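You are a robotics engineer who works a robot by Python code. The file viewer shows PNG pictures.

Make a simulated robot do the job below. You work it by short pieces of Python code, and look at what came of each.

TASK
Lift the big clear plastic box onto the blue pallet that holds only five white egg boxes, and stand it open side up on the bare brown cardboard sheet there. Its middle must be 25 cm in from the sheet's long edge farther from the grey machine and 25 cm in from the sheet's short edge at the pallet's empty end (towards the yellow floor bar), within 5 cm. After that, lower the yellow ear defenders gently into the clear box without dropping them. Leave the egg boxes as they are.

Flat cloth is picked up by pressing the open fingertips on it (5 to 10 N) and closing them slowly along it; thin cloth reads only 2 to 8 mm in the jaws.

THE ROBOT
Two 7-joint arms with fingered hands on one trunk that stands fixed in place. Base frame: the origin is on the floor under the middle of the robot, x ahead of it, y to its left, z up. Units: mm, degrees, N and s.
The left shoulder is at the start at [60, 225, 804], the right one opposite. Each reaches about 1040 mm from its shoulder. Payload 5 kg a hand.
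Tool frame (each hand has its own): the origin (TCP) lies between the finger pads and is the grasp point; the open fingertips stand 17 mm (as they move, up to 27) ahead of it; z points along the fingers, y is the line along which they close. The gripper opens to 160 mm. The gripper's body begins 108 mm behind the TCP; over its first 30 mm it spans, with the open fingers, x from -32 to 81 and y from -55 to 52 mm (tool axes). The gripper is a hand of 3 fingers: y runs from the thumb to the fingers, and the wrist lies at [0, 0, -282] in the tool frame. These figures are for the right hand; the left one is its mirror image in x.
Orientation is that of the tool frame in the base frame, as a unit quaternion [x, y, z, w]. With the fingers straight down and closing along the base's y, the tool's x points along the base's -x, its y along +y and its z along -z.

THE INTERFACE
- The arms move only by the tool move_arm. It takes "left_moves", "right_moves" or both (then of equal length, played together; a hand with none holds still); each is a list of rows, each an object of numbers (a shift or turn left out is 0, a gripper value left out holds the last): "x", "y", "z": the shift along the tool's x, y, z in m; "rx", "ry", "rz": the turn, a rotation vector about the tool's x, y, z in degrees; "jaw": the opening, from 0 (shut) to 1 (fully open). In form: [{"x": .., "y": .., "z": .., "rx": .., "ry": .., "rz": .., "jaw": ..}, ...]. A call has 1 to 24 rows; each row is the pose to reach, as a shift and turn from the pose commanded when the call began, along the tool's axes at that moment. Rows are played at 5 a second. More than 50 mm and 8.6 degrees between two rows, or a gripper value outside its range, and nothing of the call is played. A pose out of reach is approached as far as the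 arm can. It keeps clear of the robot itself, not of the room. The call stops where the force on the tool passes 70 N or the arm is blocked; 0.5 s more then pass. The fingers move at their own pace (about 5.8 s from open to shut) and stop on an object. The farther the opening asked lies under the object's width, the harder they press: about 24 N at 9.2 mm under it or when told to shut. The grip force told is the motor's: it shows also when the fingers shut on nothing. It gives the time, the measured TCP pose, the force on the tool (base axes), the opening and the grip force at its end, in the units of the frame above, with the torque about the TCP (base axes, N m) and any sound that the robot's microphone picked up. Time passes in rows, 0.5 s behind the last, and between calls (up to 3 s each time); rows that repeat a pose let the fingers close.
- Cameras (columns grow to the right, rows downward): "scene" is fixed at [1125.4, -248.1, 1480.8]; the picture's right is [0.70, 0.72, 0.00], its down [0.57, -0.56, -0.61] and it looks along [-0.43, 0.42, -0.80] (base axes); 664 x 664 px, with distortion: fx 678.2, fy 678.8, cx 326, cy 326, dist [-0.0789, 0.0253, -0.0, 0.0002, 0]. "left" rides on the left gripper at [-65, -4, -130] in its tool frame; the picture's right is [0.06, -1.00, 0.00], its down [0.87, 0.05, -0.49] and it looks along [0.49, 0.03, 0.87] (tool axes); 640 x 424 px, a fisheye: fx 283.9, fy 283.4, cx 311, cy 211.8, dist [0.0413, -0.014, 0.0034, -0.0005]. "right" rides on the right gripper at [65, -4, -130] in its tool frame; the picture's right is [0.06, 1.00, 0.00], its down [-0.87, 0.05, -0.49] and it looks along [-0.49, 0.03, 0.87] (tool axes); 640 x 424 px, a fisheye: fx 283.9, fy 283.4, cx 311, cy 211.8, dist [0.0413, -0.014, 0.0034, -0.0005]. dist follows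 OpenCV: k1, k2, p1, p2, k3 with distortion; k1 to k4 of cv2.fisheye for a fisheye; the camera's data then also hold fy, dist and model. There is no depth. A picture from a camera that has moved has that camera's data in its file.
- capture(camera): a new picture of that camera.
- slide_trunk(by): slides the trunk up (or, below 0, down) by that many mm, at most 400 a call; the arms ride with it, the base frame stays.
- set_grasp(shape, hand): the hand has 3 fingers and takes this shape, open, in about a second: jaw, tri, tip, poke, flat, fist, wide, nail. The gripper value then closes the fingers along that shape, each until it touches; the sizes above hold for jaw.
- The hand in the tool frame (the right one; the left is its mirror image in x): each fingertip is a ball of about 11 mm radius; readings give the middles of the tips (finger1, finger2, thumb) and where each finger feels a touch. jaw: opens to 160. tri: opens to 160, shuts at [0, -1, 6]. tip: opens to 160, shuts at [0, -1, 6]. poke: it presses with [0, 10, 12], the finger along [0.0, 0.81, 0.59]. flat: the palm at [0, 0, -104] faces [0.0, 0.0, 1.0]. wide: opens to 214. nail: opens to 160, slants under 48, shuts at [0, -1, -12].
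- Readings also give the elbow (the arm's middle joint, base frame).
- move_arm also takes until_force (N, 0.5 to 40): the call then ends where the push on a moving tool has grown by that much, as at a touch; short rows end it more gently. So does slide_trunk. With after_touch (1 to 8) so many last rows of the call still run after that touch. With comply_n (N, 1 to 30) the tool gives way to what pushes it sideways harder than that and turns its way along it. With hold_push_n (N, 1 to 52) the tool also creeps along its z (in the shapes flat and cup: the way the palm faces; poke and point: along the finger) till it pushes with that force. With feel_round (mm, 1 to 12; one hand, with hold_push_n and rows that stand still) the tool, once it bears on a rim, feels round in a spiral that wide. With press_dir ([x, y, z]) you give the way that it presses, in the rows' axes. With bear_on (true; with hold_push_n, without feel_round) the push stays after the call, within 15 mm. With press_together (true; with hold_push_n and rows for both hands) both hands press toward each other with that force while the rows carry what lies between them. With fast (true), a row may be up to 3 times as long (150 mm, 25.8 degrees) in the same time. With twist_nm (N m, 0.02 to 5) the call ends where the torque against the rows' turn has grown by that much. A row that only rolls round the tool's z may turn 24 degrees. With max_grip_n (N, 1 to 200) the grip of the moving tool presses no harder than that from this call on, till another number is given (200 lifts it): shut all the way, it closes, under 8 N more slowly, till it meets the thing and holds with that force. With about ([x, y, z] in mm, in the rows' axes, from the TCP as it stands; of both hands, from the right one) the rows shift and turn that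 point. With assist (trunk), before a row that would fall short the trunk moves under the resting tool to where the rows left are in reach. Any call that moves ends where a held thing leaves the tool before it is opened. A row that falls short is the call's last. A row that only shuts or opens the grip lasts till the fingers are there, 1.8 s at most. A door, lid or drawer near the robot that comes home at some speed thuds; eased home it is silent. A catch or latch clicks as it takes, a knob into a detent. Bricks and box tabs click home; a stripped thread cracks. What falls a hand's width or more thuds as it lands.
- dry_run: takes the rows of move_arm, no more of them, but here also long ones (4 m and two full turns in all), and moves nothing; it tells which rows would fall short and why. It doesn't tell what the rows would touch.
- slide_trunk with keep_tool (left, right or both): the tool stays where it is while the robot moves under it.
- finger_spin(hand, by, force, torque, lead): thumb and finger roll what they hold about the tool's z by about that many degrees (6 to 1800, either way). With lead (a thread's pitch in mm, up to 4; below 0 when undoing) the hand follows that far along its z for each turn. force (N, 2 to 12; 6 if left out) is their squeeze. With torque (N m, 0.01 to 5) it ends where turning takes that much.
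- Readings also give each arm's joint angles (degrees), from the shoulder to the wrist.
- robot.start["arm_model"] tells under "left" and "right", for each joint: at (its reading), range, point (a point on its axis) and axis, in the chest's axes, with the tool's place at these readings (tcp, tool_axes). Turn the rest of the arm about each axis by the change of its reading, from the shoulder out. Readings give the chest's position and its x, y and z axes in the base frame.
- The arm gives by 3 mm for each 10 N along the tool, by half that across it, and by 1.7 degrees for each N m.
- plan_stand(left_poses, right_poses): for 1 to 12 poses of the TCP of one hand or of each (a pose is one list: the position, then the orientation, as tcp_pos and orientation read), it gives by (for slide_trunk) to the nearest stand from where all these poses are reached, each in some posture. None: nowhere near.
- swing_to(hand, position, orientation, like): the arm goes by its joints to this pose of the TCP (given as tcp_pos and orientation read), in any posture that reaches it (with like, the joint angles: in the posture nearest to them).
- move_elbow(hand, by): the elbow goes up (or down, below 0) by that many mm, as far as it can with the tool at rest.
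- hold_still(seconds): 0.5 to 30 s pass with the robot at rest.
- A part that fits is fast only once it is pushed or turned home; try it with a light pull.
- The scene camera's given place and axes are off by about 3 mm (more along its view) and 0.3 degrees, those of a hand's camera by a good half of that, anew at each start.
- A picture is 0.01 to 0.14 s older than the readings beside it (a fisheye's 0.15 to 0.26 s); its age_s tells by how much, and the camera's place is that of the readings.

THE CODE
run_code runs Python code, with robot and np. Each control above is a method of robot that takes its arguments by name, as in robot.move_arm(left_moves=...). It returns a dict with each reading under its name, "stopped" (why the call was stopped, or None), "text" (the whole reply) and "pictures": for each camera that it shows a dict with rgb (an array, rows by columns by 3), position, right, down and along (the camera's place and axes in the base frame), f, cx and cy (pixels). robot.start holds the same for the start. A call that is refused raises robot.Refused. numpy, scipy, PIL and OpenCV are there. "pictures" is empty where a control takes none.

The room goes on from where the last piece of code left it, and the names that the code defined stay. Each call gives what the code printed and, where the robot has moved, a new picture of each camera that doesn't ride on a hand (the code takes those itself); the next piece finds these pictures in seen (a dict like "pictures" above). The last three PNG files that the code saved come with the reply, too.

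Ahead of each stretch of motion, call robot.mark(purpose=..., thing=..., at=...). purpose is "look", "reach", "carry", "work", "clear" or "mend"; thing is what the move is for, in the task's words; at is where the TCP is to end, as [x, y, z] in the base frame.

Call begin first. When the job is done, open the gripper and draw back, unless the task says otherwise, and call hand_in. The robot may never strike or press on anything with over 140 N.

Request:
begin()

```text
The code runs in /workdir/runs/start0.
t: 0.0
left_tcp_pos: [508.7, 543.4, 817.7]
left_orientation: [-0.001, 1.0, 0.0, 0.0]
left_force: [0.2, -0.3, -0.5]
left_ft_torque: [0.02, 0.0, 0.02]
left_gripper_width: 160.1
left_grasp_force: 0.1
left_shape: jaw
left_fingertips: [[-15.5, 90.9, 5.8], [14.8, 91.5, 5.9], [-0.5, -92.0, 4.9]]
left_joint angles: [5.6, 15.0, -23.6, 81.3, -38.8, 90.2, 37.4]
left_elbow: [197.6, 379.2, 1152.9]
right_tcp_pos: [653.0, 37.7, 848.1]
right_orientation: [0.0, 1.0, 0.0, 0.0]
right_force: [-0.7, 0.2, 0.1]
right_ft_torque: [0.02, -0.01, 0.02]
right_gripper_width: 159.8
right_grasp_force: 0.0
right_shape: jaw
right_fingertips: [[14.4, 89.8, 7.2], [-14.9, 89.7, 6.6], [0.7, -91.8, 5.3]]
right_joint angles: [-33.9, 51.5, -7.1, 45.6, -49.4, 113.7, -98.0]
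right_elbow: [344.8, -126.6, 1073.6]
trunk travel left (down, up): [-192.0, 398.0]
chest position: [-0.3, -0.3, 803.9]
chest axes: [[1.0, -0.0002, -0.0001], [0.0002, 1.0, -0.0001], [0.0001, 0.0001, 1.0]]
at 0 s; pictures: scene
```

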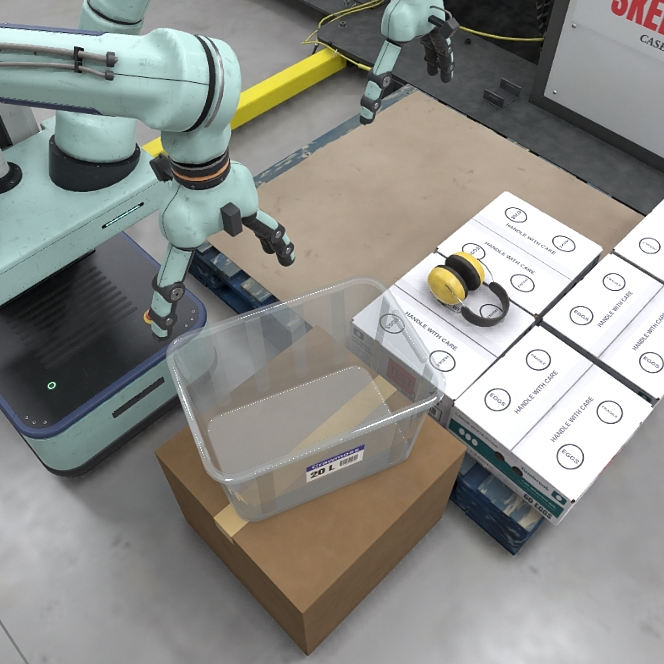

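```python
import numpy as np, cv2
from PIL import Image
print(robot.start.keys())
print(robot.start['arm_model'])
P={}
for c in ['scene','left','right']:
    r=robot.capture(camera=c)
    p=r['pictures'][c]; P[c]=p
    print(c,{k:v for k,v in p.items() if k!='rgb'})
    Image.fromarray(p['rgb']).resize((p['rgb'].shape[1]*2,p['rgb'].shape[0]*2),Image.LANCZOS).save(f'{c}0.png')
```

```text
dict_keys(['stopped', 'text', 't', 'left_tcp_pos', 'left_orientation', 'left_force', 'left_ft_torque', 'left_gripper_width', 'left_grasp_force', 'left_shape', 'left_fingertips', 'left_joint angles', 'left_elbow', 'right_tcp_pos', 'right_orientation', 'right_force', 'right_ft_torque', 'right_gripper_width', 'right_grasp_force', 'right_shape', 'right_fingertips', 'right_joint angles', 'right_elbow', 'trunk travel left (down, up)', 'chest position', 'chest axes', 'pictures', 'arm_model'])
{'left': {'at': [5.58, 14.96, -23.56, 81.27, -38.75, 90.21, 37.44], 'range': [[-129.0, 129.0], [-84.0, 118.0], [-147.0, 147.0], [2.0, 147.0], [-164.0, 164.0], [-164.0, 164.0], [-172.0, 172.0]], 'point': [[59.9, 166.2, -160.3], [59.9, 224.7, 0.1], [90.9, 267.5, 108.5], [195.8, 381.7, 346.1], [299.3, 441.0, 355.1], [508.8, 542.7, 295.7], [508.8, 542.7, 225.7]], 'axis': [[-0.0001, 0.3428, 0.9394], [-0.0972, 0.935, -0.3412], [-0.2568, -0.3547, -0.899], [-0.4736, 0.8571, -0.2029], [-0.8717, -0.4231, 0.2471], [-0.6876, 0.5265, 0.5001], [-0.0002, -0.0002, 1.0]], 'slides': [False, False, False, False, False, False, False], 'tcp': [508.8, 542.7, 13.9], 'tool_axes': [[-1.0, 0.0002, -0.0002], [0.0002, 1.0, 0.0002], [0.0002, 0.0002, -1.0]]}, 'right': {'at': [-33.88, 51.51, -7.06, 45.6, -49.41, 113.73, -98.04], 'range': [[-129.0, 129.0], [-84.0, 118.0], [-147.0, 147.0], [2.0, 147.0], [-164.0, 164.0], [-164.0, 164.0],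 [-172.0, 172.0]], 'point': [[59.9, -166.4, -160.4], [59.9, -224.9, 0.1], [138.2, -201.3, 88.5], [343.5, -126.8, 269.9], [444.1, -79.4, 313.7], [653.2, 38.4, 326.2], [653.2, 38.5, 256.2]], 'axis': [[0.0001, 0.343, -0.9393], [-0.5575, 0.7798, 0.2847], [0.6498, 0.1964, 0.7343], [-0.4898, 0.847, 0.2069], [0.87, 0.4904, 0.0519], [0.1214, 0.8575, -0.5], [0.0003, 0.0002, -1.0]], 'slides': [False, False, False, False, False, False, False], 'tcp': [653.2, 38.5, 44.5], 'tool_axes': [[-1.0, 0.0003, -0.0003], [0.0003, 1.0, 0.0002], [0.0003, 0.0002, -1.0]]}}
scene {'position': array([1125.4, -248.1, 1480.8]), 'right': array([0.6987, 0.7154, 0.    ]), 'down': array([ 0.5692, -0.5558, -0.6059]), 'along': array([-0.4335,  0.4233, -0.7956]), 'f': 678.2, 'cx': 326.0, 'cy': 326.0, 'fy': 678.8, 'dist': array([-0.0789,  0.0253, -0.    ,  0.0002,  0.    ]), 'model': 'radial', 'age_s': 0.091}
left {'position': array([572.6, 539. , 948.7]), 'right': array([-6.20e-02, -9.98e-01,  6.00e-04]), 'down': array([-0.8687,  0.0543,  0.4924]), 'along': array([-0.4915,  0.03  , -0.8703]), 'f': 283.9, 'cx': 311.0, 'cy': 211.8, 'fy': 283.4, 'dist': array([ 0.0413, -0.014 ,  0.0034, -0.0005]), 'model': 'fisheye', 'age_s': 0.221}
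right {'position': array([587.5,  32.8, 978.4]), 'right': array([-0.0626,  0.9981, -0.0013]), 'down': array([0.8695, 0.0552, 0.4909]), 'along': array([ 0.4899,  0.0296, -0.8713]), 'f': 283.9, 'cx': 311.0, 'cy': 211.8, 'fy': 283.4, 'dist': array([ 0.0413, -0.014 ,  0.0034, -0.0005]), 'model': 'fisheye', 'age_s': 0.166}
at 0 s; pictures: scene0.png, left0.png, right0.png
```

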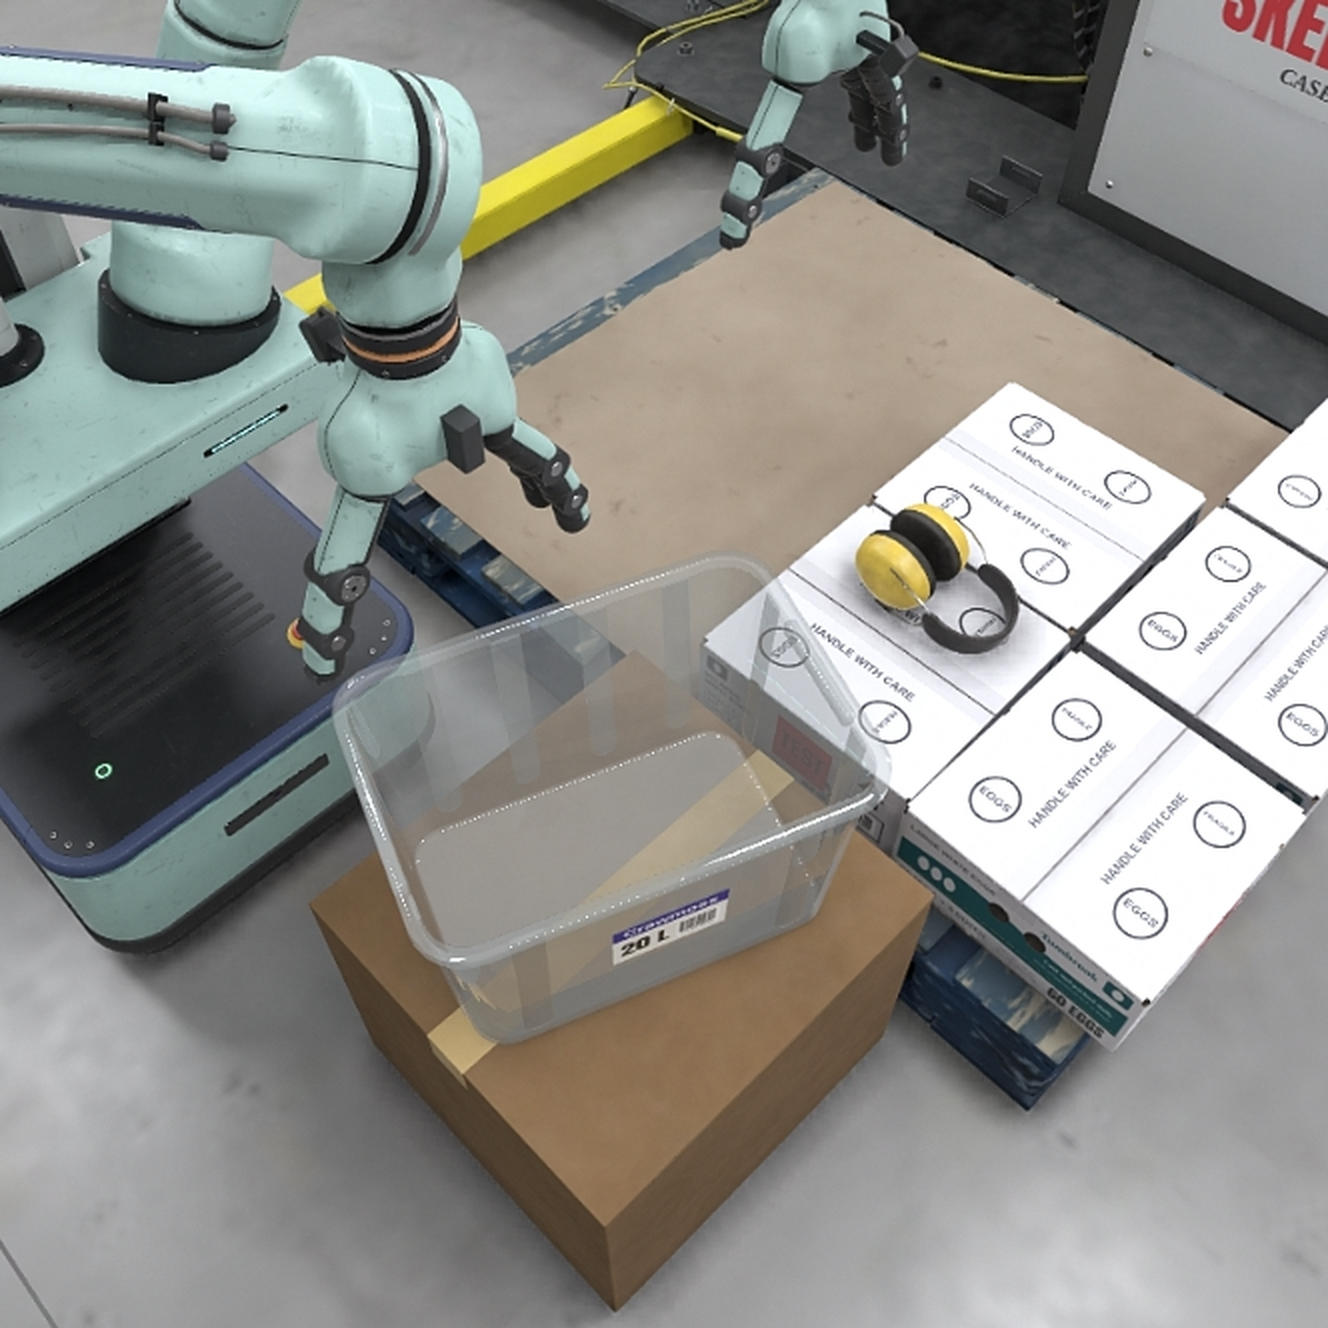

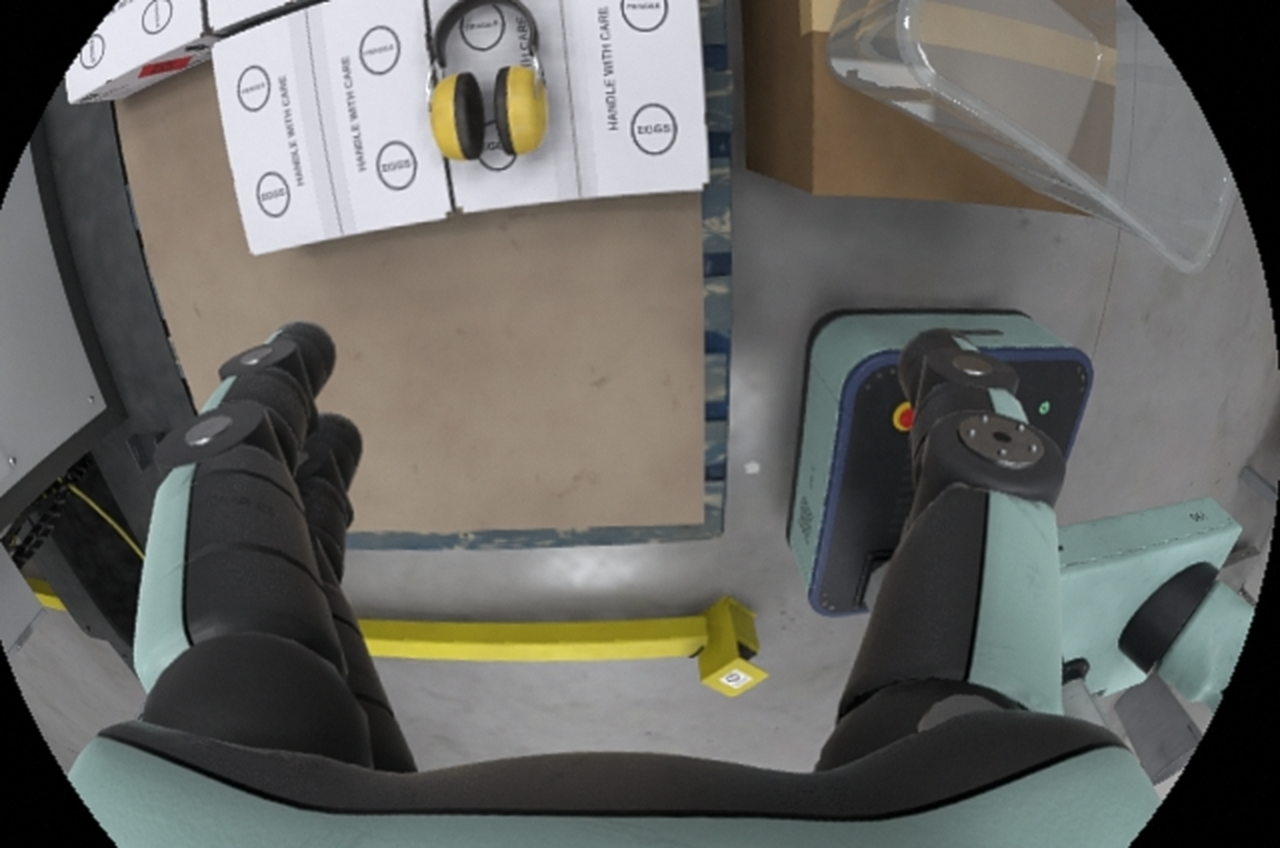

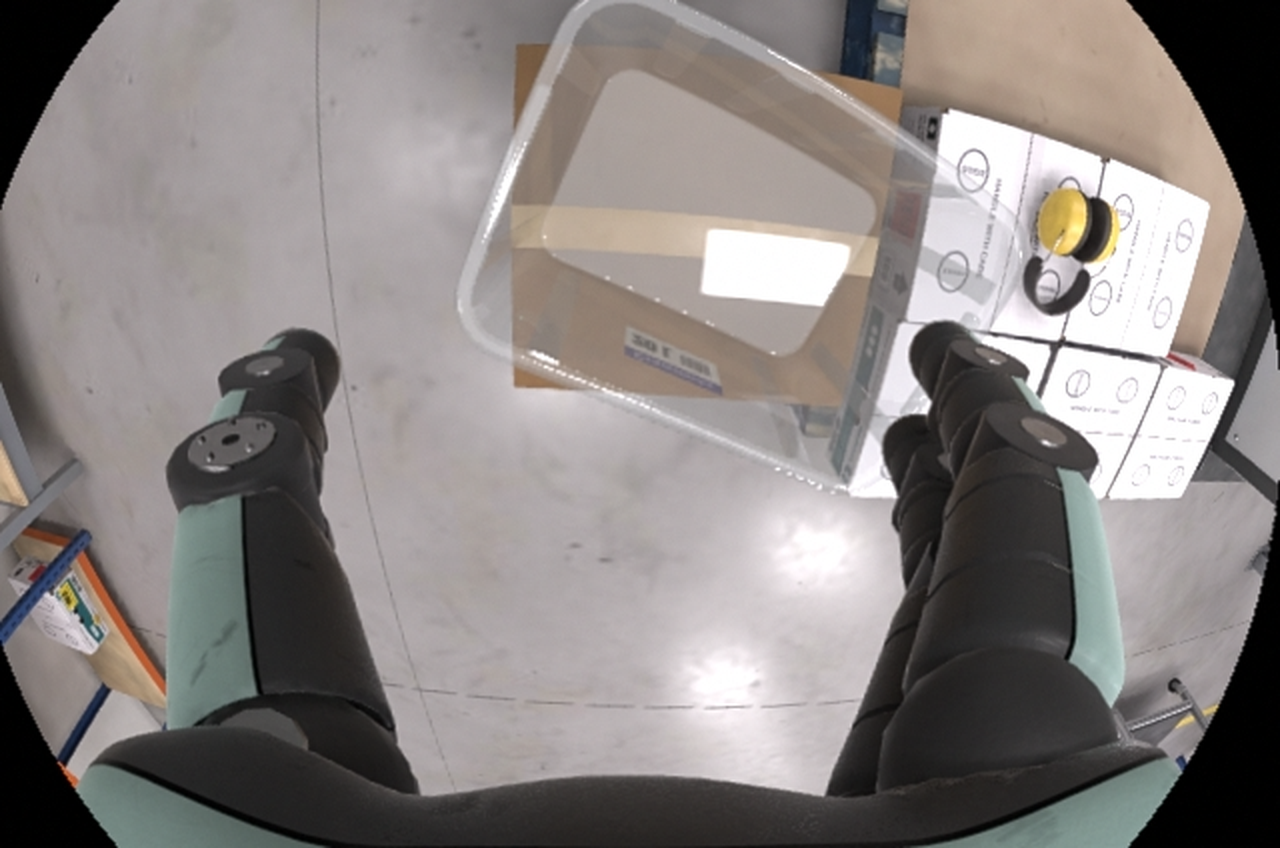

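```python
from scipy.spatial.transform import Rotation as Rot
def Kmat(p): return np.array([[p['f'],0,p['cx']],[0,p['fy'],p['cy']],[0,0,1.]])
def Rcam(p):
    M=np.array([p['right'],p['down'],p['along']]).T
    u,s,vt=np.linalg.svd(M); return u@vt
def ray(p,uv):
    pts=np.array(uv,float).reshape(-1,1,2)
    if p['model']=='fisheye': n=cv2.fisheye.undistortPoints(pts,Kmat(p),np.array(p['dist']).reshape(4,1))
    else: n=cv2.undistortPoints(pts,Kmat(p),np.array(p['dist']))
    n=n.reshape(-1,2); d=np.c_[n,np.ones(len(n))]@Rcam(p).T
    d/=np.linalg.norm(d,axis=1)[:,None]
    return d[0] if np.ndim(uv)==1 else d
def proj(p,X):
    X=np.array(X,float); Xc=(X.reshape(-1,3)-p['position'])@Rcam(p)
    if p['model']=='fisheye':
        r=np.hypot(Xc[:,0],Xc[:,1]); th=np.arctan2(r,Xc[:,2]); k=p['dist']
        td=th*(1+k[0]*th**2+k[1]*th**4+k[2]*th**6+k[3]*th**8)
        uv=np.c_[p['f']*td*Xc[:,0]/np.maximum(r,1e-9)+p['cx'],p['fy']*td*Xc[:,1]/np.maximum(r,1e-9)+p['cy']]
    else:
        uv=cv2.projectPoints(Xc.reshape(-1,1,3),np.zeros(3),np.zeros(3),Kmat(p),np.array(p['dist']))[0].reshape(-1,2)
    return uv[0] if X.ndim==1 else uv
def onz(p,uv,z):
    d=ray(p,uv); o=p['position']
    if d.ndim==1: return o+d*(z-o[2])/d[2]
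    return o+d*((z-o[2])/d[:,2])[:,None]
def tri(*obs):
    A=np.zeros((3,3));b=np.zeros(3)
    for p,uv in obs:
        d=ray(p,uv);M=np.eye(3)-np.outer(d,d);A+=M;b+=M@p['position']
    X=np.linalg.solve(A,b)
    return X.round(1),[np.round(proj(p,X)-np.array(uv),1) for p,uv in obs]
def crop(p,x0,y0,x1,y1,s,name,pts=None,grid=20,lines=None):
    im=p['rgb'][y0:y1,x0:x1]
    im=cv2.resize(im,None,fx=s,fy=s,interpolation=cv2.INTER_CUBIC).copy()
    T=lambda u,v:(int(round((u-x0+.5)*s-.5)),int(round((v-y0+.5)*s-.5)))
    if grid:
        for u in range((x0//grid+1)*grid,x1,grid):
            a=T(u,y0)[0]; cv2.line(im,(a,0),(a,8),(255,0,0),1); cv2.putText(im,str(u),(a-12,20),0,0.4,(255,0,0),1)
            for v in range((y0//grid+1)*grid,y1,grid):
                cv2.circle(im,T(u,v),1,(255,0,0),-1)
        for v in range((y0//grid+1)*grid,y1,grid):
            a=T(x0,v)[1]; cv2.line(im,(0,a),(8,a),(255,0,0),1); cv2.putText(im,str(v),(10,a+4),0,0.4,(255,0,0),1)
    if pts is not None:
        for q in pts: cv2.circle(im,T(*q),2,(0,255,0),-1)
    if lines is not None:
        for L in lines:
            uv=proj(p,np.array(L))
            for a,b in zip(uv[:-1],uv[1:]): cv2.line(im,T(*a),T(*b),(0,255,0),1,cv2.LINE_AA)
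    Image.fromarray(im).save(name)
S,L,R=P['scene'],P['left'],P['right']
crop(S,150,260,470,560,4,'a.png')
crop(R,215,0,535,260,4,'b.png')
crop(L,360,0,640,160,4,'c.png')
```

```text
at 0 s; pictures: a.png, b.png, c.png
```

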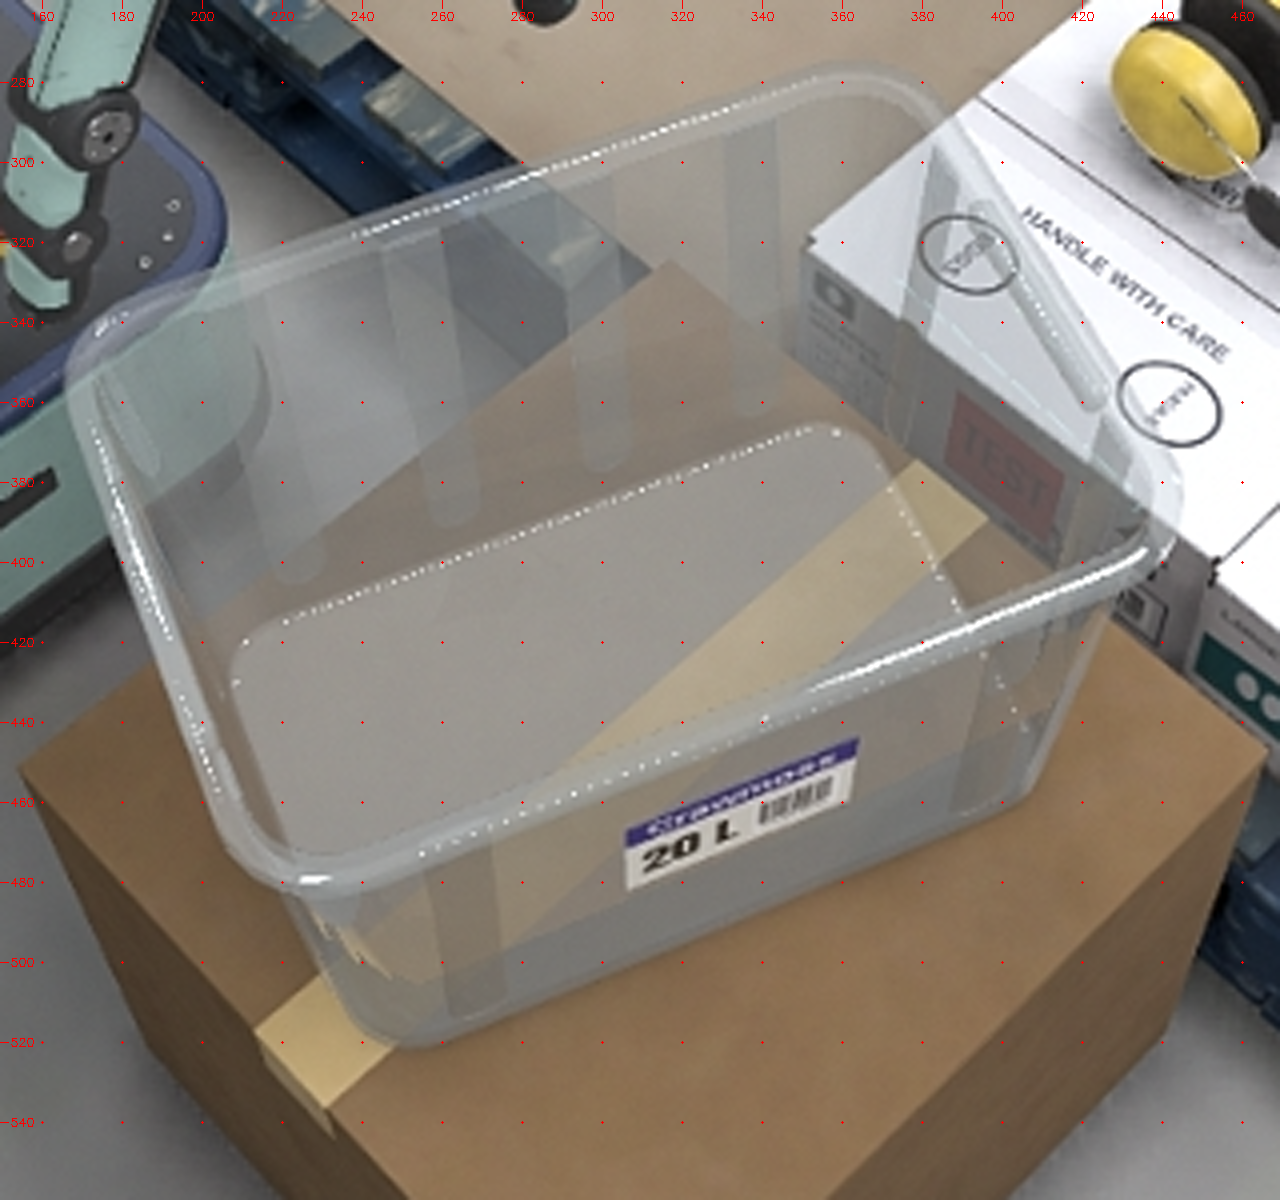

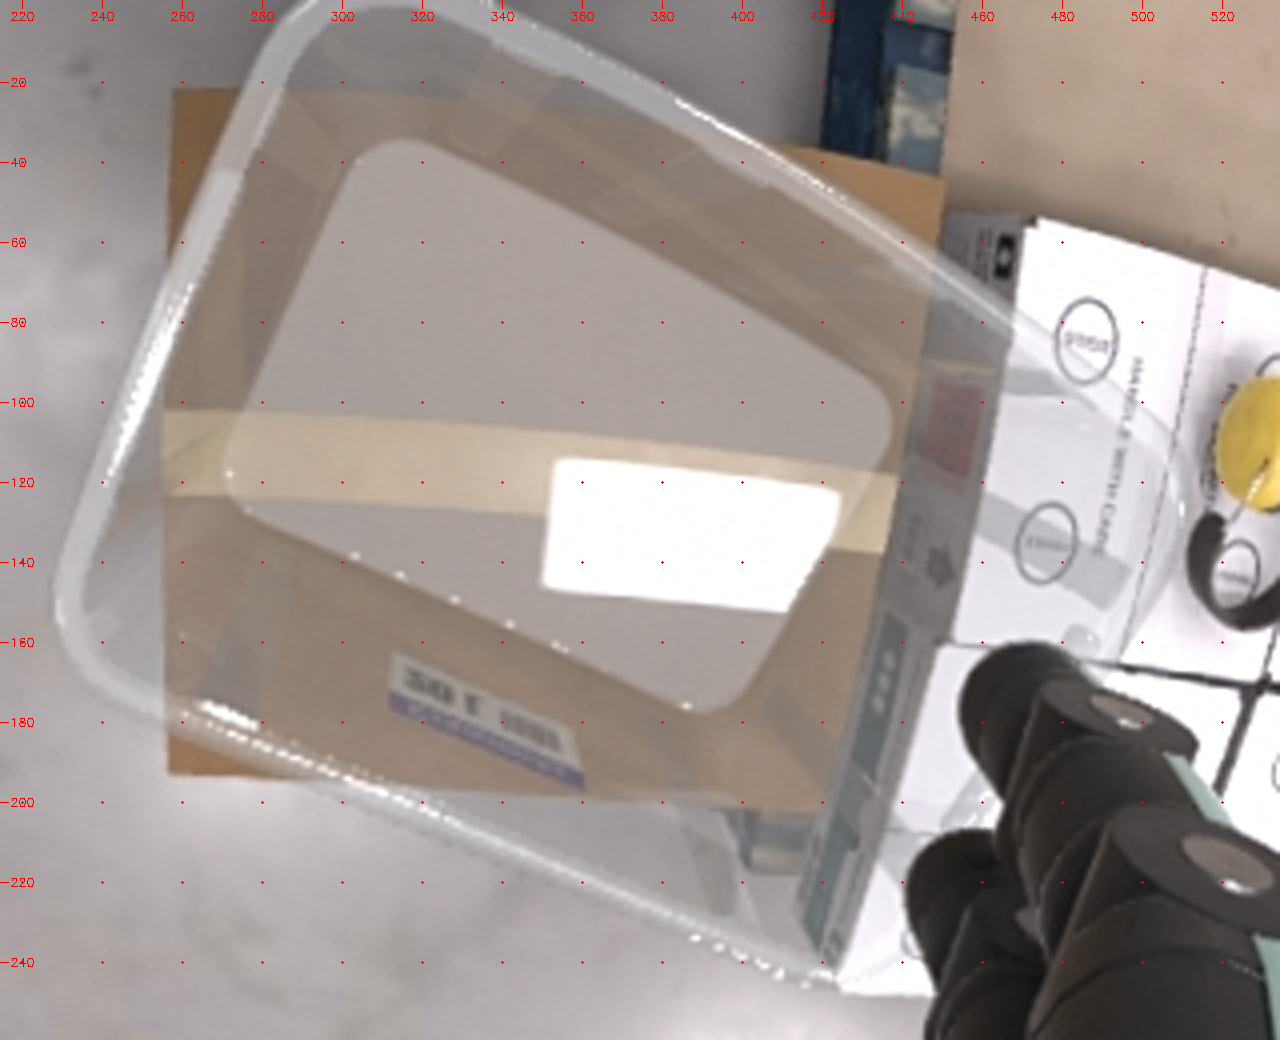

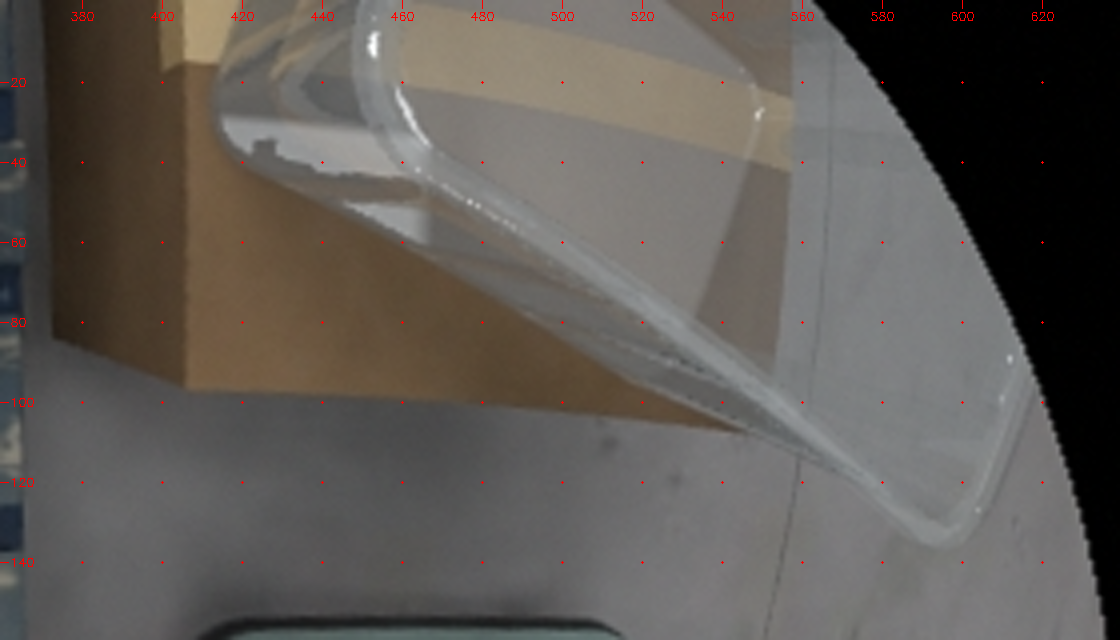

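```python
print('carton A',tri((S,(154,451.5)),(R,(257.7,21.5))))
print('carton B',tri((S,(316.7,324)),(R,(450.5,44.5)),(L,(405.5,96))))
print('carton C',tri((S,(304,613)),(R,(256.5,192.7))))
print('carton floor',onz(S,(307.5,654),0), onz(L,(372,83.5),0))
print('label',tri((S,(305.7,467)),(R,(311.5,176.5))),tri((S,(364,443.7)),(R,(360.5,196.5))),tri((S,(306,482)),(R,(312.5,163))))
print('egg corner',tri((S,(352,321)),(R,(473,54.5)),(L,(353,93))))
crop(S,400,170,600,350,6,'a.png',grid=10)
crop(L,190,0,310,110,9,'b.png',grid=10)
crop(R,490,70,590,180,9,'c.png',grid=10)
```

```text
carton A (array([499.5, -80.6, 359.7]), [array([-1.1, -0. ]), array([0.7, 0.6])])
carton B (array([498. , 340. , 349.6]), [array([0.9, 2.7]), array([2.1, 0.5]), array([1.3, 2.3])])
carton C (array([896.2, -79.5, 352.2]), [array([-2.7,  0.9]), array([1.6, 0.9])])
carton floor [891.23803102 -72.07369655   0.        ] [503.63033915 344.01510122   0.        ]
label (array([775.2,  47.1, 521.4]), [array([-1.5,  0.7]), array([1.3, 0.6])]) (array([809.6, 139.9, 518.6]), [array([-1.8,  1.4]), array([1.8, 0.8])]) (array([772.2,  48.7, 459.3]), [array([-1.3,  0.6]), array([1.1, 0.5])])
egg corner (array([498.9, 444.5, 271.2]), [array([-0.3,  1.1]), array([1. , 0.8]), array([0.3, 1.1])])
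at 0 s; pictures: a.png, b.png, c.png
```

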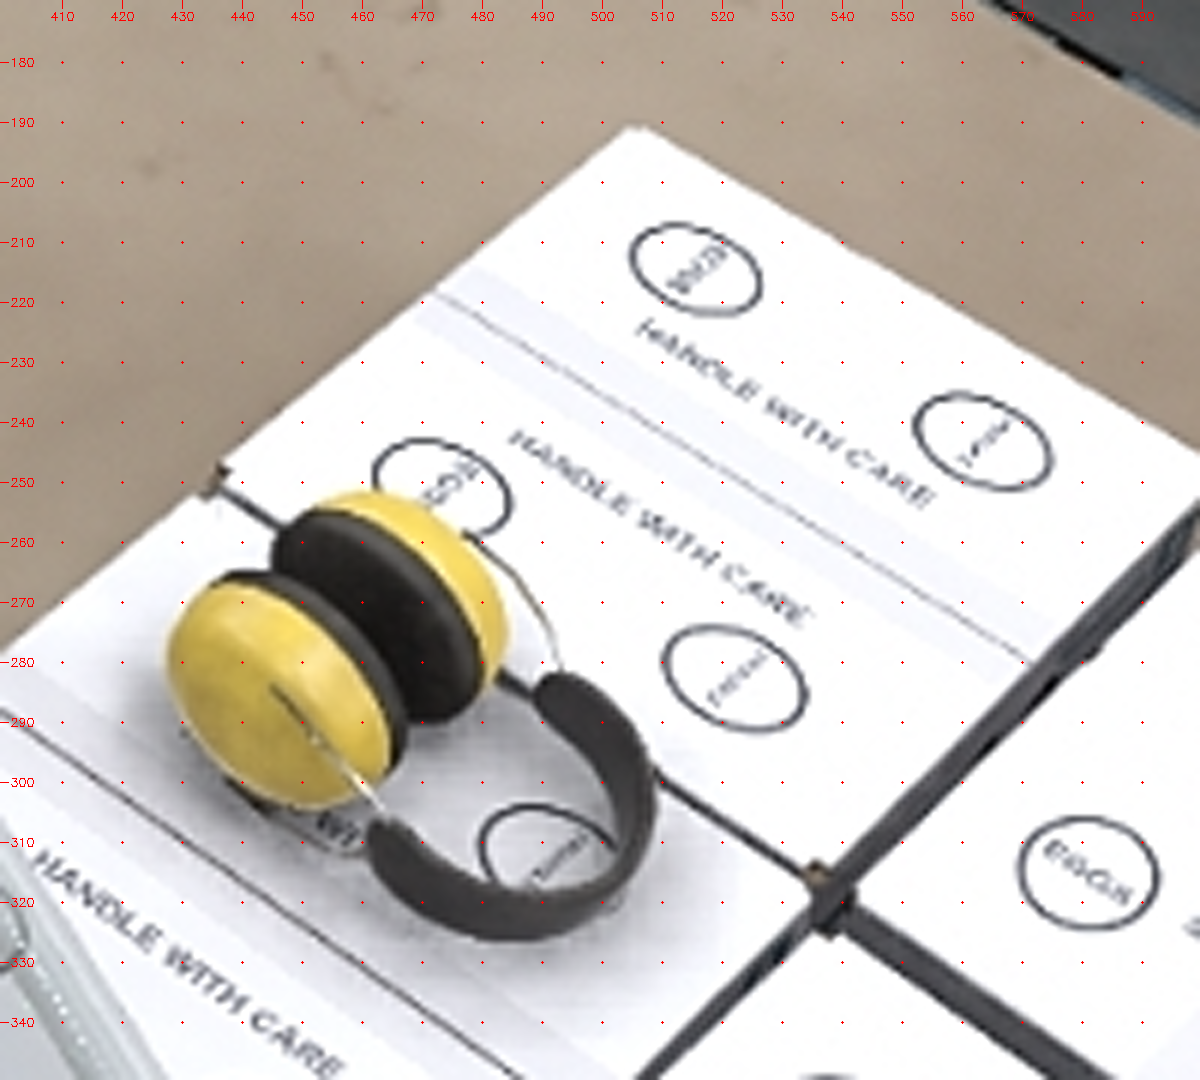

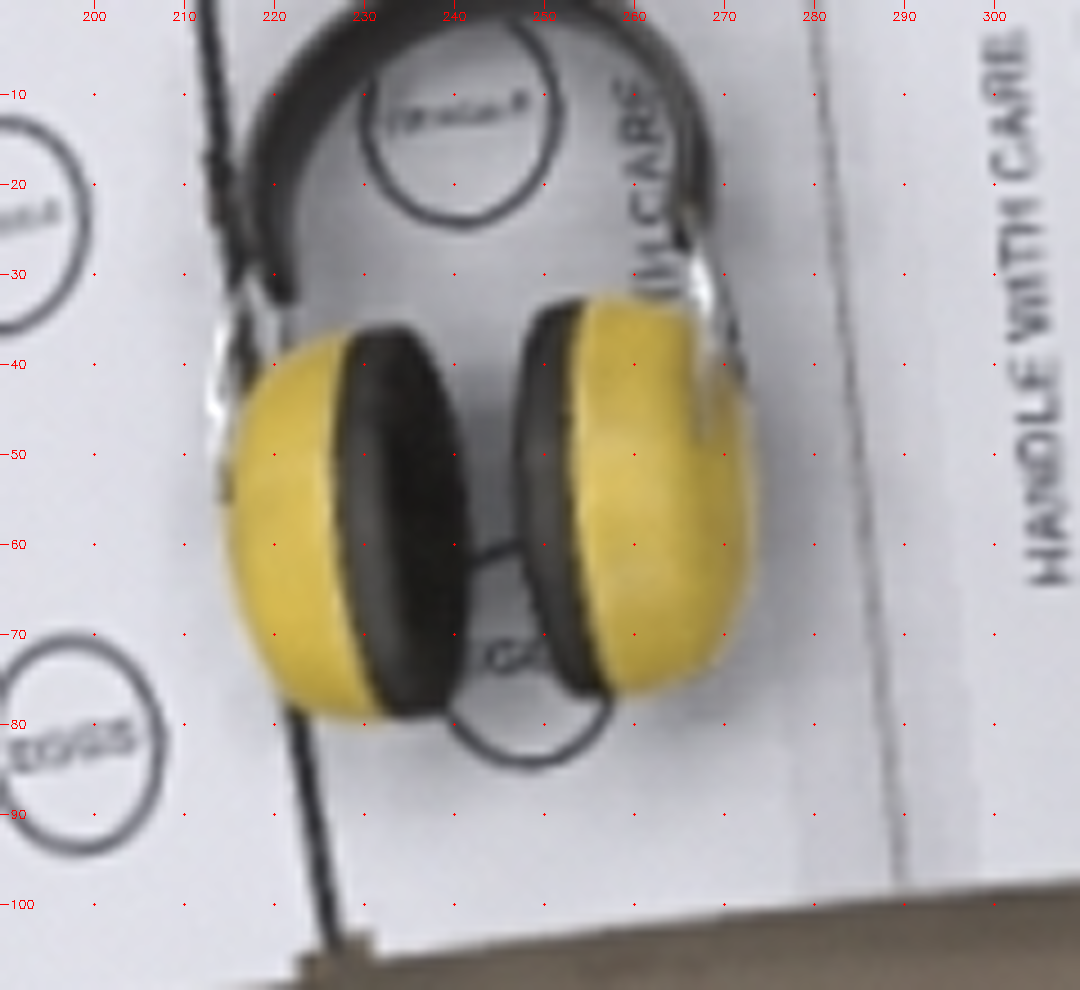

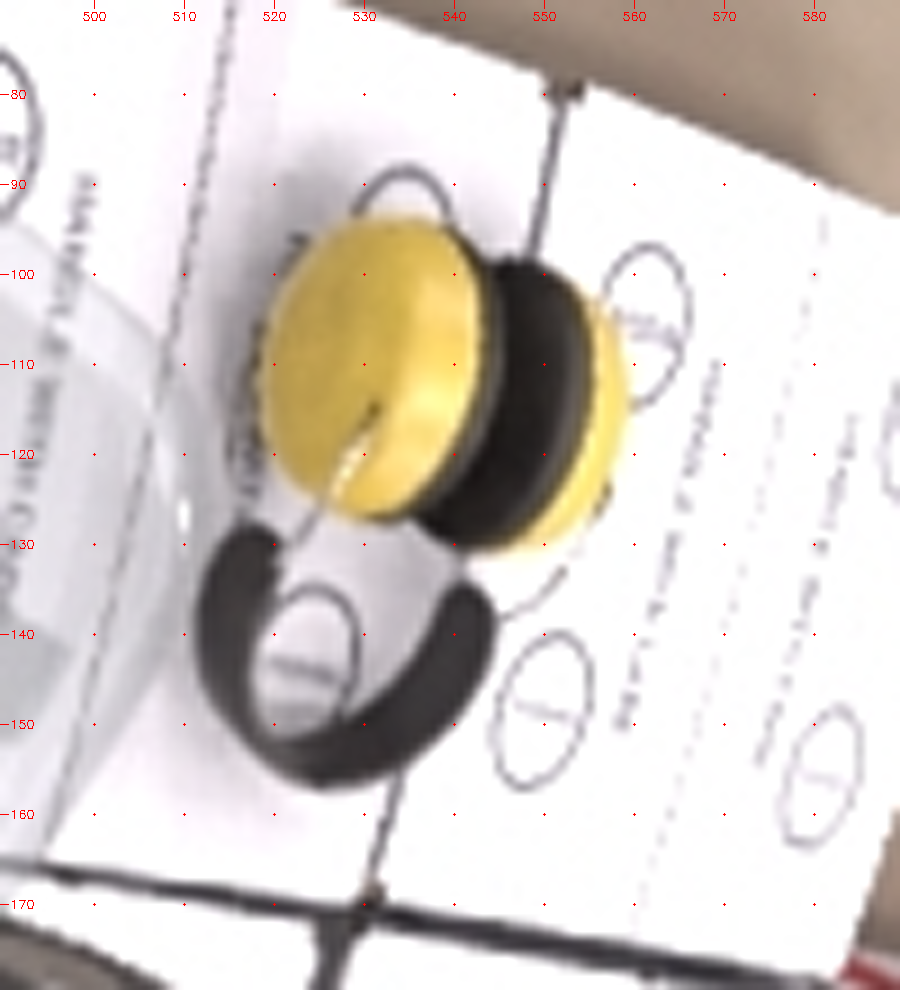

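```python
print(tri((S,(391.5,323)),(R,(486,84.5)),(L,(326.5,64.2))))
print(tri((S,(515.6,214.5)),(R,(591.8,117.3)),(L,(136.2,96.3))))
print(tri((S,(563.5,243.2)),(R,(581,155.8)),(L,(126.4,43.8))))
print(tri((S,(522,282.6)),(R,(549.7,148.5)),(L,(189.3,24.6))))
print(tri((S,(473.3,251.3)),(R,(560.8,105.8)),(L,(197.8,82.2))))
crop(S,170,70,470,330,4,'a.png',grid=20)
crop(L,150,60,400,300,5,'b.png',grid=20)
crop(L,20,0,240,240,5,'c.png',grid=20)
```

```text
(array([567.9, 501.9, 272.4]), [array([0.1, 2.1]), array([1.7, 0.6]), array([0.8, 1.4])])
(array([557. , 985.8, 277.8]), [array([-0.2,  2. ]), array([1.2, 0.7]), array([0.3, 1.1])])
(array([699.7, 990.8, 275.5]), [array([-0.5,  2. ]), array([1.2, 0.5]), array([0.1, 0.7])])
(array([703.3, 810.2, 274.7]), [array([-0.2,  2. ]), array([1.5, 0.4]), array([0.6, 0.7])])
(array([560. , 807.6, 274.9]), [array([-0. ,  1.9]), array([1.3, 0.5]), array([0.5, 1. ])])
at 0 s; pictures: a.png, b.png, c.png
```

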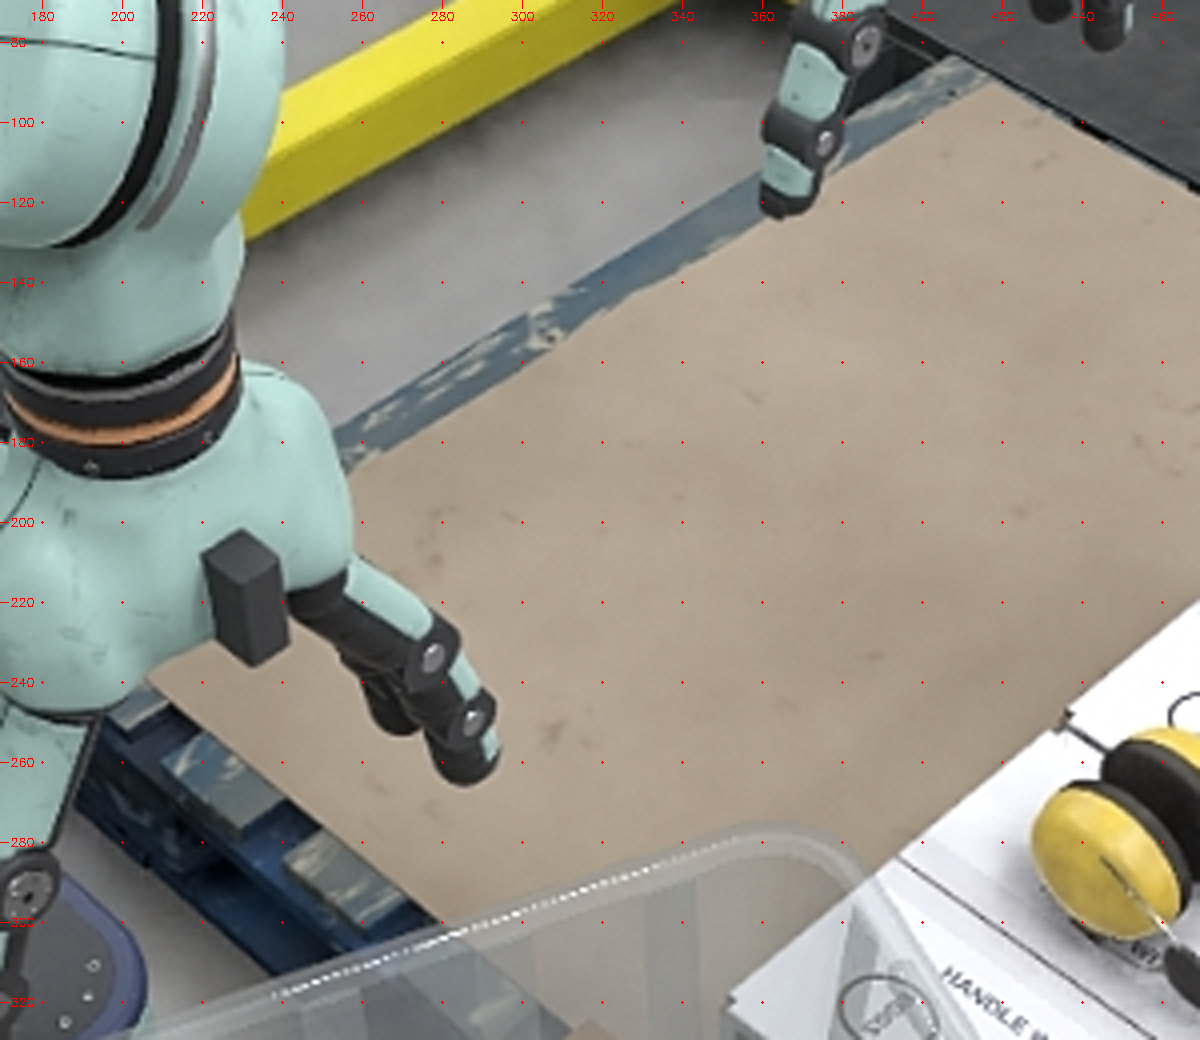

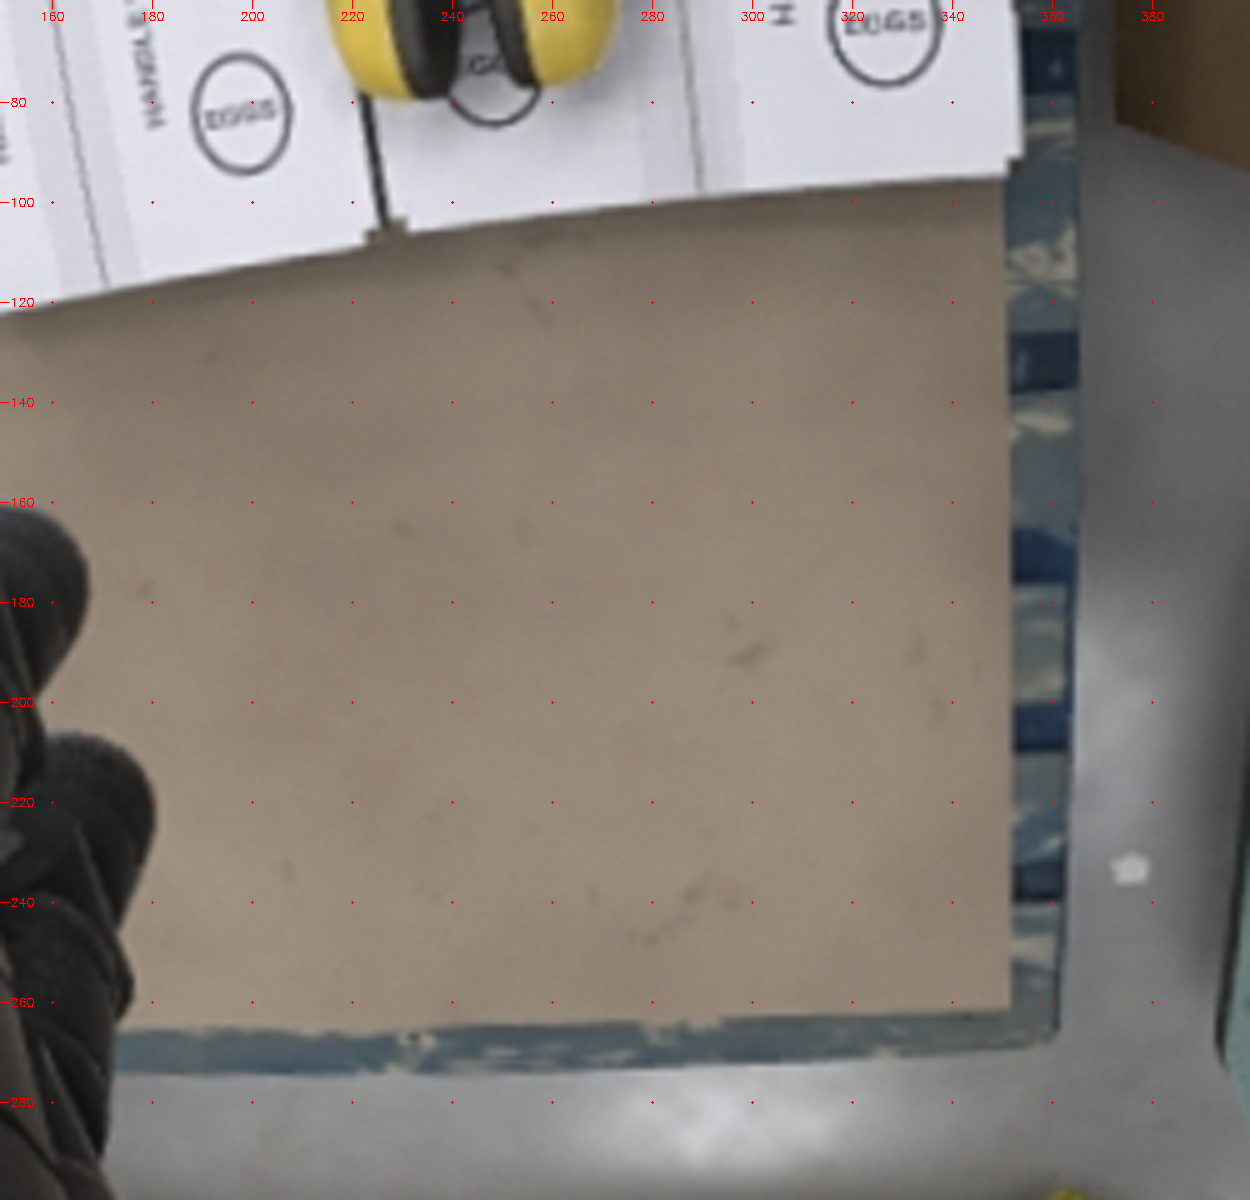

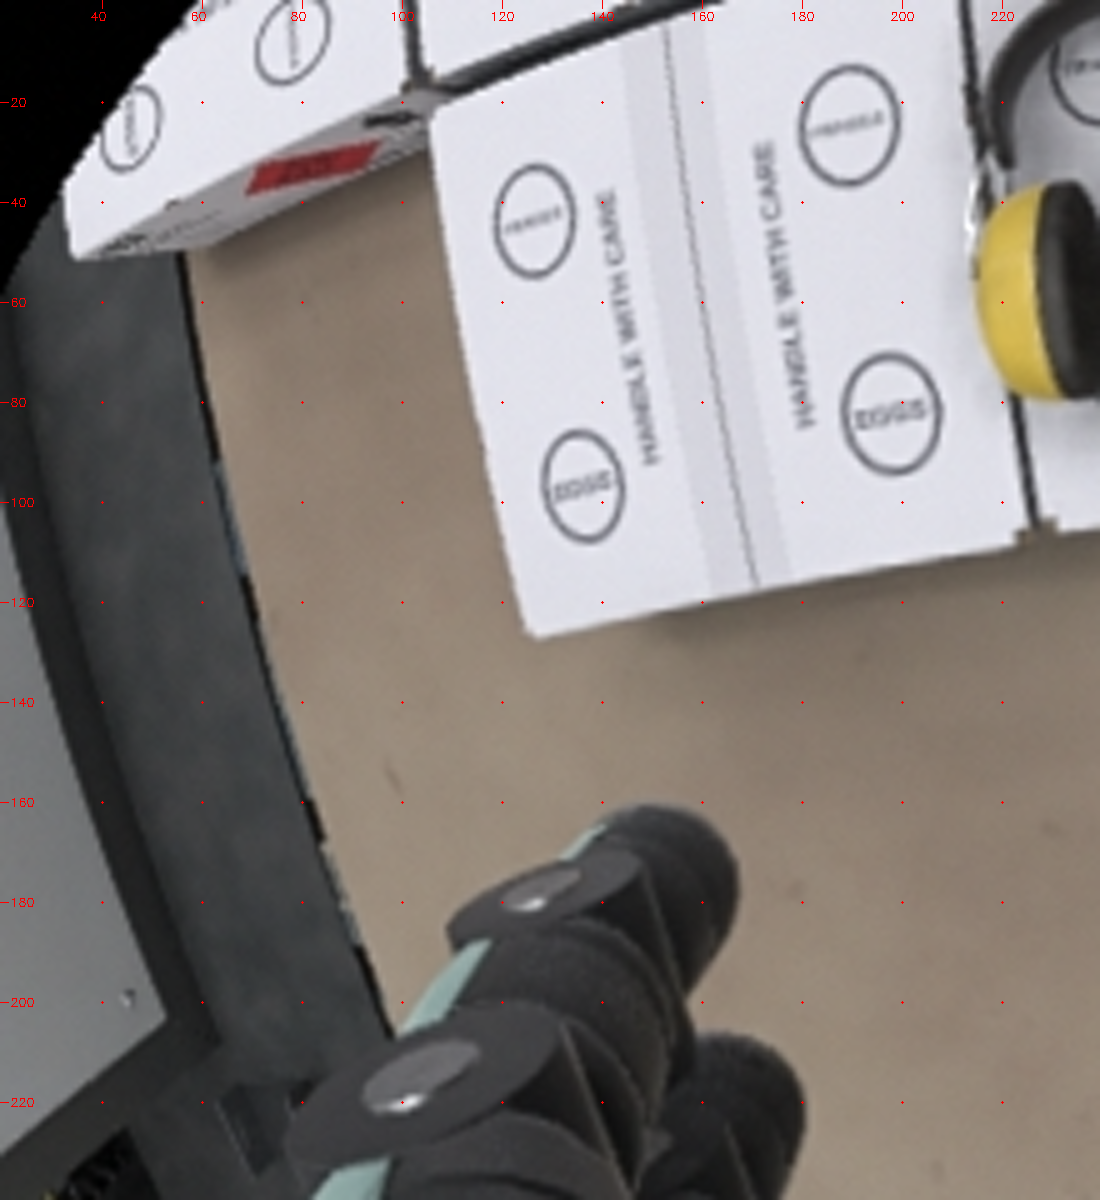

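```python
from scipy.optimize import least_squares
corr=[
 dict(S=(154,451.5),R=(257.7,21.5)),dict(S=(316.7,324),R=(450.5,44.5),L=(405.5,96)),dict(S=(304,613),R=(256.5,192.7)),
 dict(S=(305.7,467),R=(311.5,176.5)),dict(S=(364,443.7),R=(360.5,196.5)),dict(S=(306,482),R=(312.5,163)),
 dict(S=(391.5,323),R=(486,84.5),L=(326.5,64.2)),dict(S=(515.6,214.5),R=(591.8,117.3),L=(136.2,96.6)),
 dict(S=(563.5,243.2),R=(581,155.8),L=(126.4,43.8)),dict(S=(522,282.6),R=(549.7,148.5),L=(189.3,24.6)),
 dict(S=(473.3,251.3),R=(560.8,105.8),L=(197.8,82.2)),dict(S=(441.7,360.3),R=(476,135)),
 dict(S=(307.7,252.5),L=(299.5,190.5)),dict(S=(424.5,197.5),L=(178.5,177.3)),dict(S=(388,233.5),L=(229.8,165.2)),
 dict(S=(357.7,169),L=(207,233.5)),dict(S=(307,153.6),L=(232.7,267.5)),dict(S=(296.7,198.7),L=(268.3,238.8)),dict(S=(213,517.3),R=(255.3,102))]
C0=dict(S=S,L=L,R=R)
def adj(p,v):
    q=dict(p);M=Rot.from_rotvec(np.radians(v[:3])).as_matrix()@Rcam(p)
    q['right'],q['down'],q['along']=M.T;q['position']=p['position']+v[3:6];return q
X0=np.array([tri(*[(C0[k],uv) for k,uv in c.items()])[0] for c in corr])
def res(x):
    C={k:adj(C0[k],x[6*i:6*i+6]) for i,k in enumerate('SLR')};X=x[18:].reshape(-1,3);r=[]
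    for c,Xi in zip(corr,X):
        for k,uv in c.items(): r+=list((proj(C[k],Xi)-uv)/0.4)
    r+=list(x[:3]/.25)+list(x[3:6]/3)+list(x[6:9]/.17)+list(x[9:12]/1.7)+list(x[12:15]/.17)+list(x[15:18]/1.7)
    return np.array(r)
o=least_squares(res,np.r_[np.zeros(18),X0.ravel()])
np.set_printoptions(suppress=True,precision=2,linewidth=150)
print(o.x[:18].reshape(3,6),np.abs(o.fun).max());print(o.x[18:].reshape(-1,3))
S2,L2,R2=[adj(C0[k],o.x[6*i:6*i+6]) for i,k in enumerate('SLR')]
zs=o.x[18:].reshape(-1,3)[12:18,2].mean();print(zs)
print('L edges',onz(L2,[(351.5,261.5),(352,200),(350.5,100),(300,263),(200,265.5),(60,66),(80,160)],zs))
print('S edges',onz(S2,[(206,240),(276,298),(260,187),(350,130.5),(416.5,89.5),(460,114)],zs))
```

```text
[[-0.22 -0.1  -0.14  2.34 -2.31 -0.77]
 [-0.1   0.07 -0.09 -1.42 -0.95  1.43]
 [ 0.   -0.12  0.06  0.67  1.69 -1.18]] 1.8655629630978865
[[ 498.69  -82.7   344.99]
 [ 498.79  338.37  345.4 ]
 [ 901.16  -81.18  343.41]
 [ 778.69   46.48  513.14]
 [ 813.4   140.24  510.89]
 [ 775.64   48.    450.15]
 [ 569.11  501.26  266.14]
 [ 557.54  992.79  265.81]
 [ 702.22  996.5   264.65]
 [ 705.65  813.19  265.3 ]
 [ 560.88  810.93  265.02]
 [ 713.81  504.26  265.5 ]
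 [ 191.39  596.54  139.07]
 [ 268.76  992.13  136.05]
 [ 293.41  806.12  136.99]
 [  43.82  945.07  134.91]
 [-110.28  879.3   142.83]
 [  12.01  722.14  136.87]
 [ 675.25  -83.67  346.77]]
137.7872314592733
L edges [[-110.79  428.7   137.79]
 [ 146.54  430.18  137.79]
 [ 464.89  431.68  137.79]
 [-104.15  619.94  137.79]
 [-102.77 1015.82  137.79]
 [ 740.77 1386.21  137.79]
 [ 386.64 1402.74  137.79]]
S edges [[ -40.96  430.35  137.79]
 [ 248.72  429.88  137.79]
 [-100.18  678.99  137.79]
 [-102.08 1060.98  137.79]
 [-102.45 1386.76  137.79]
 [  88.4  1384.12  137.79]]
at 0 s; pictures: none, as the robot has not moved
```

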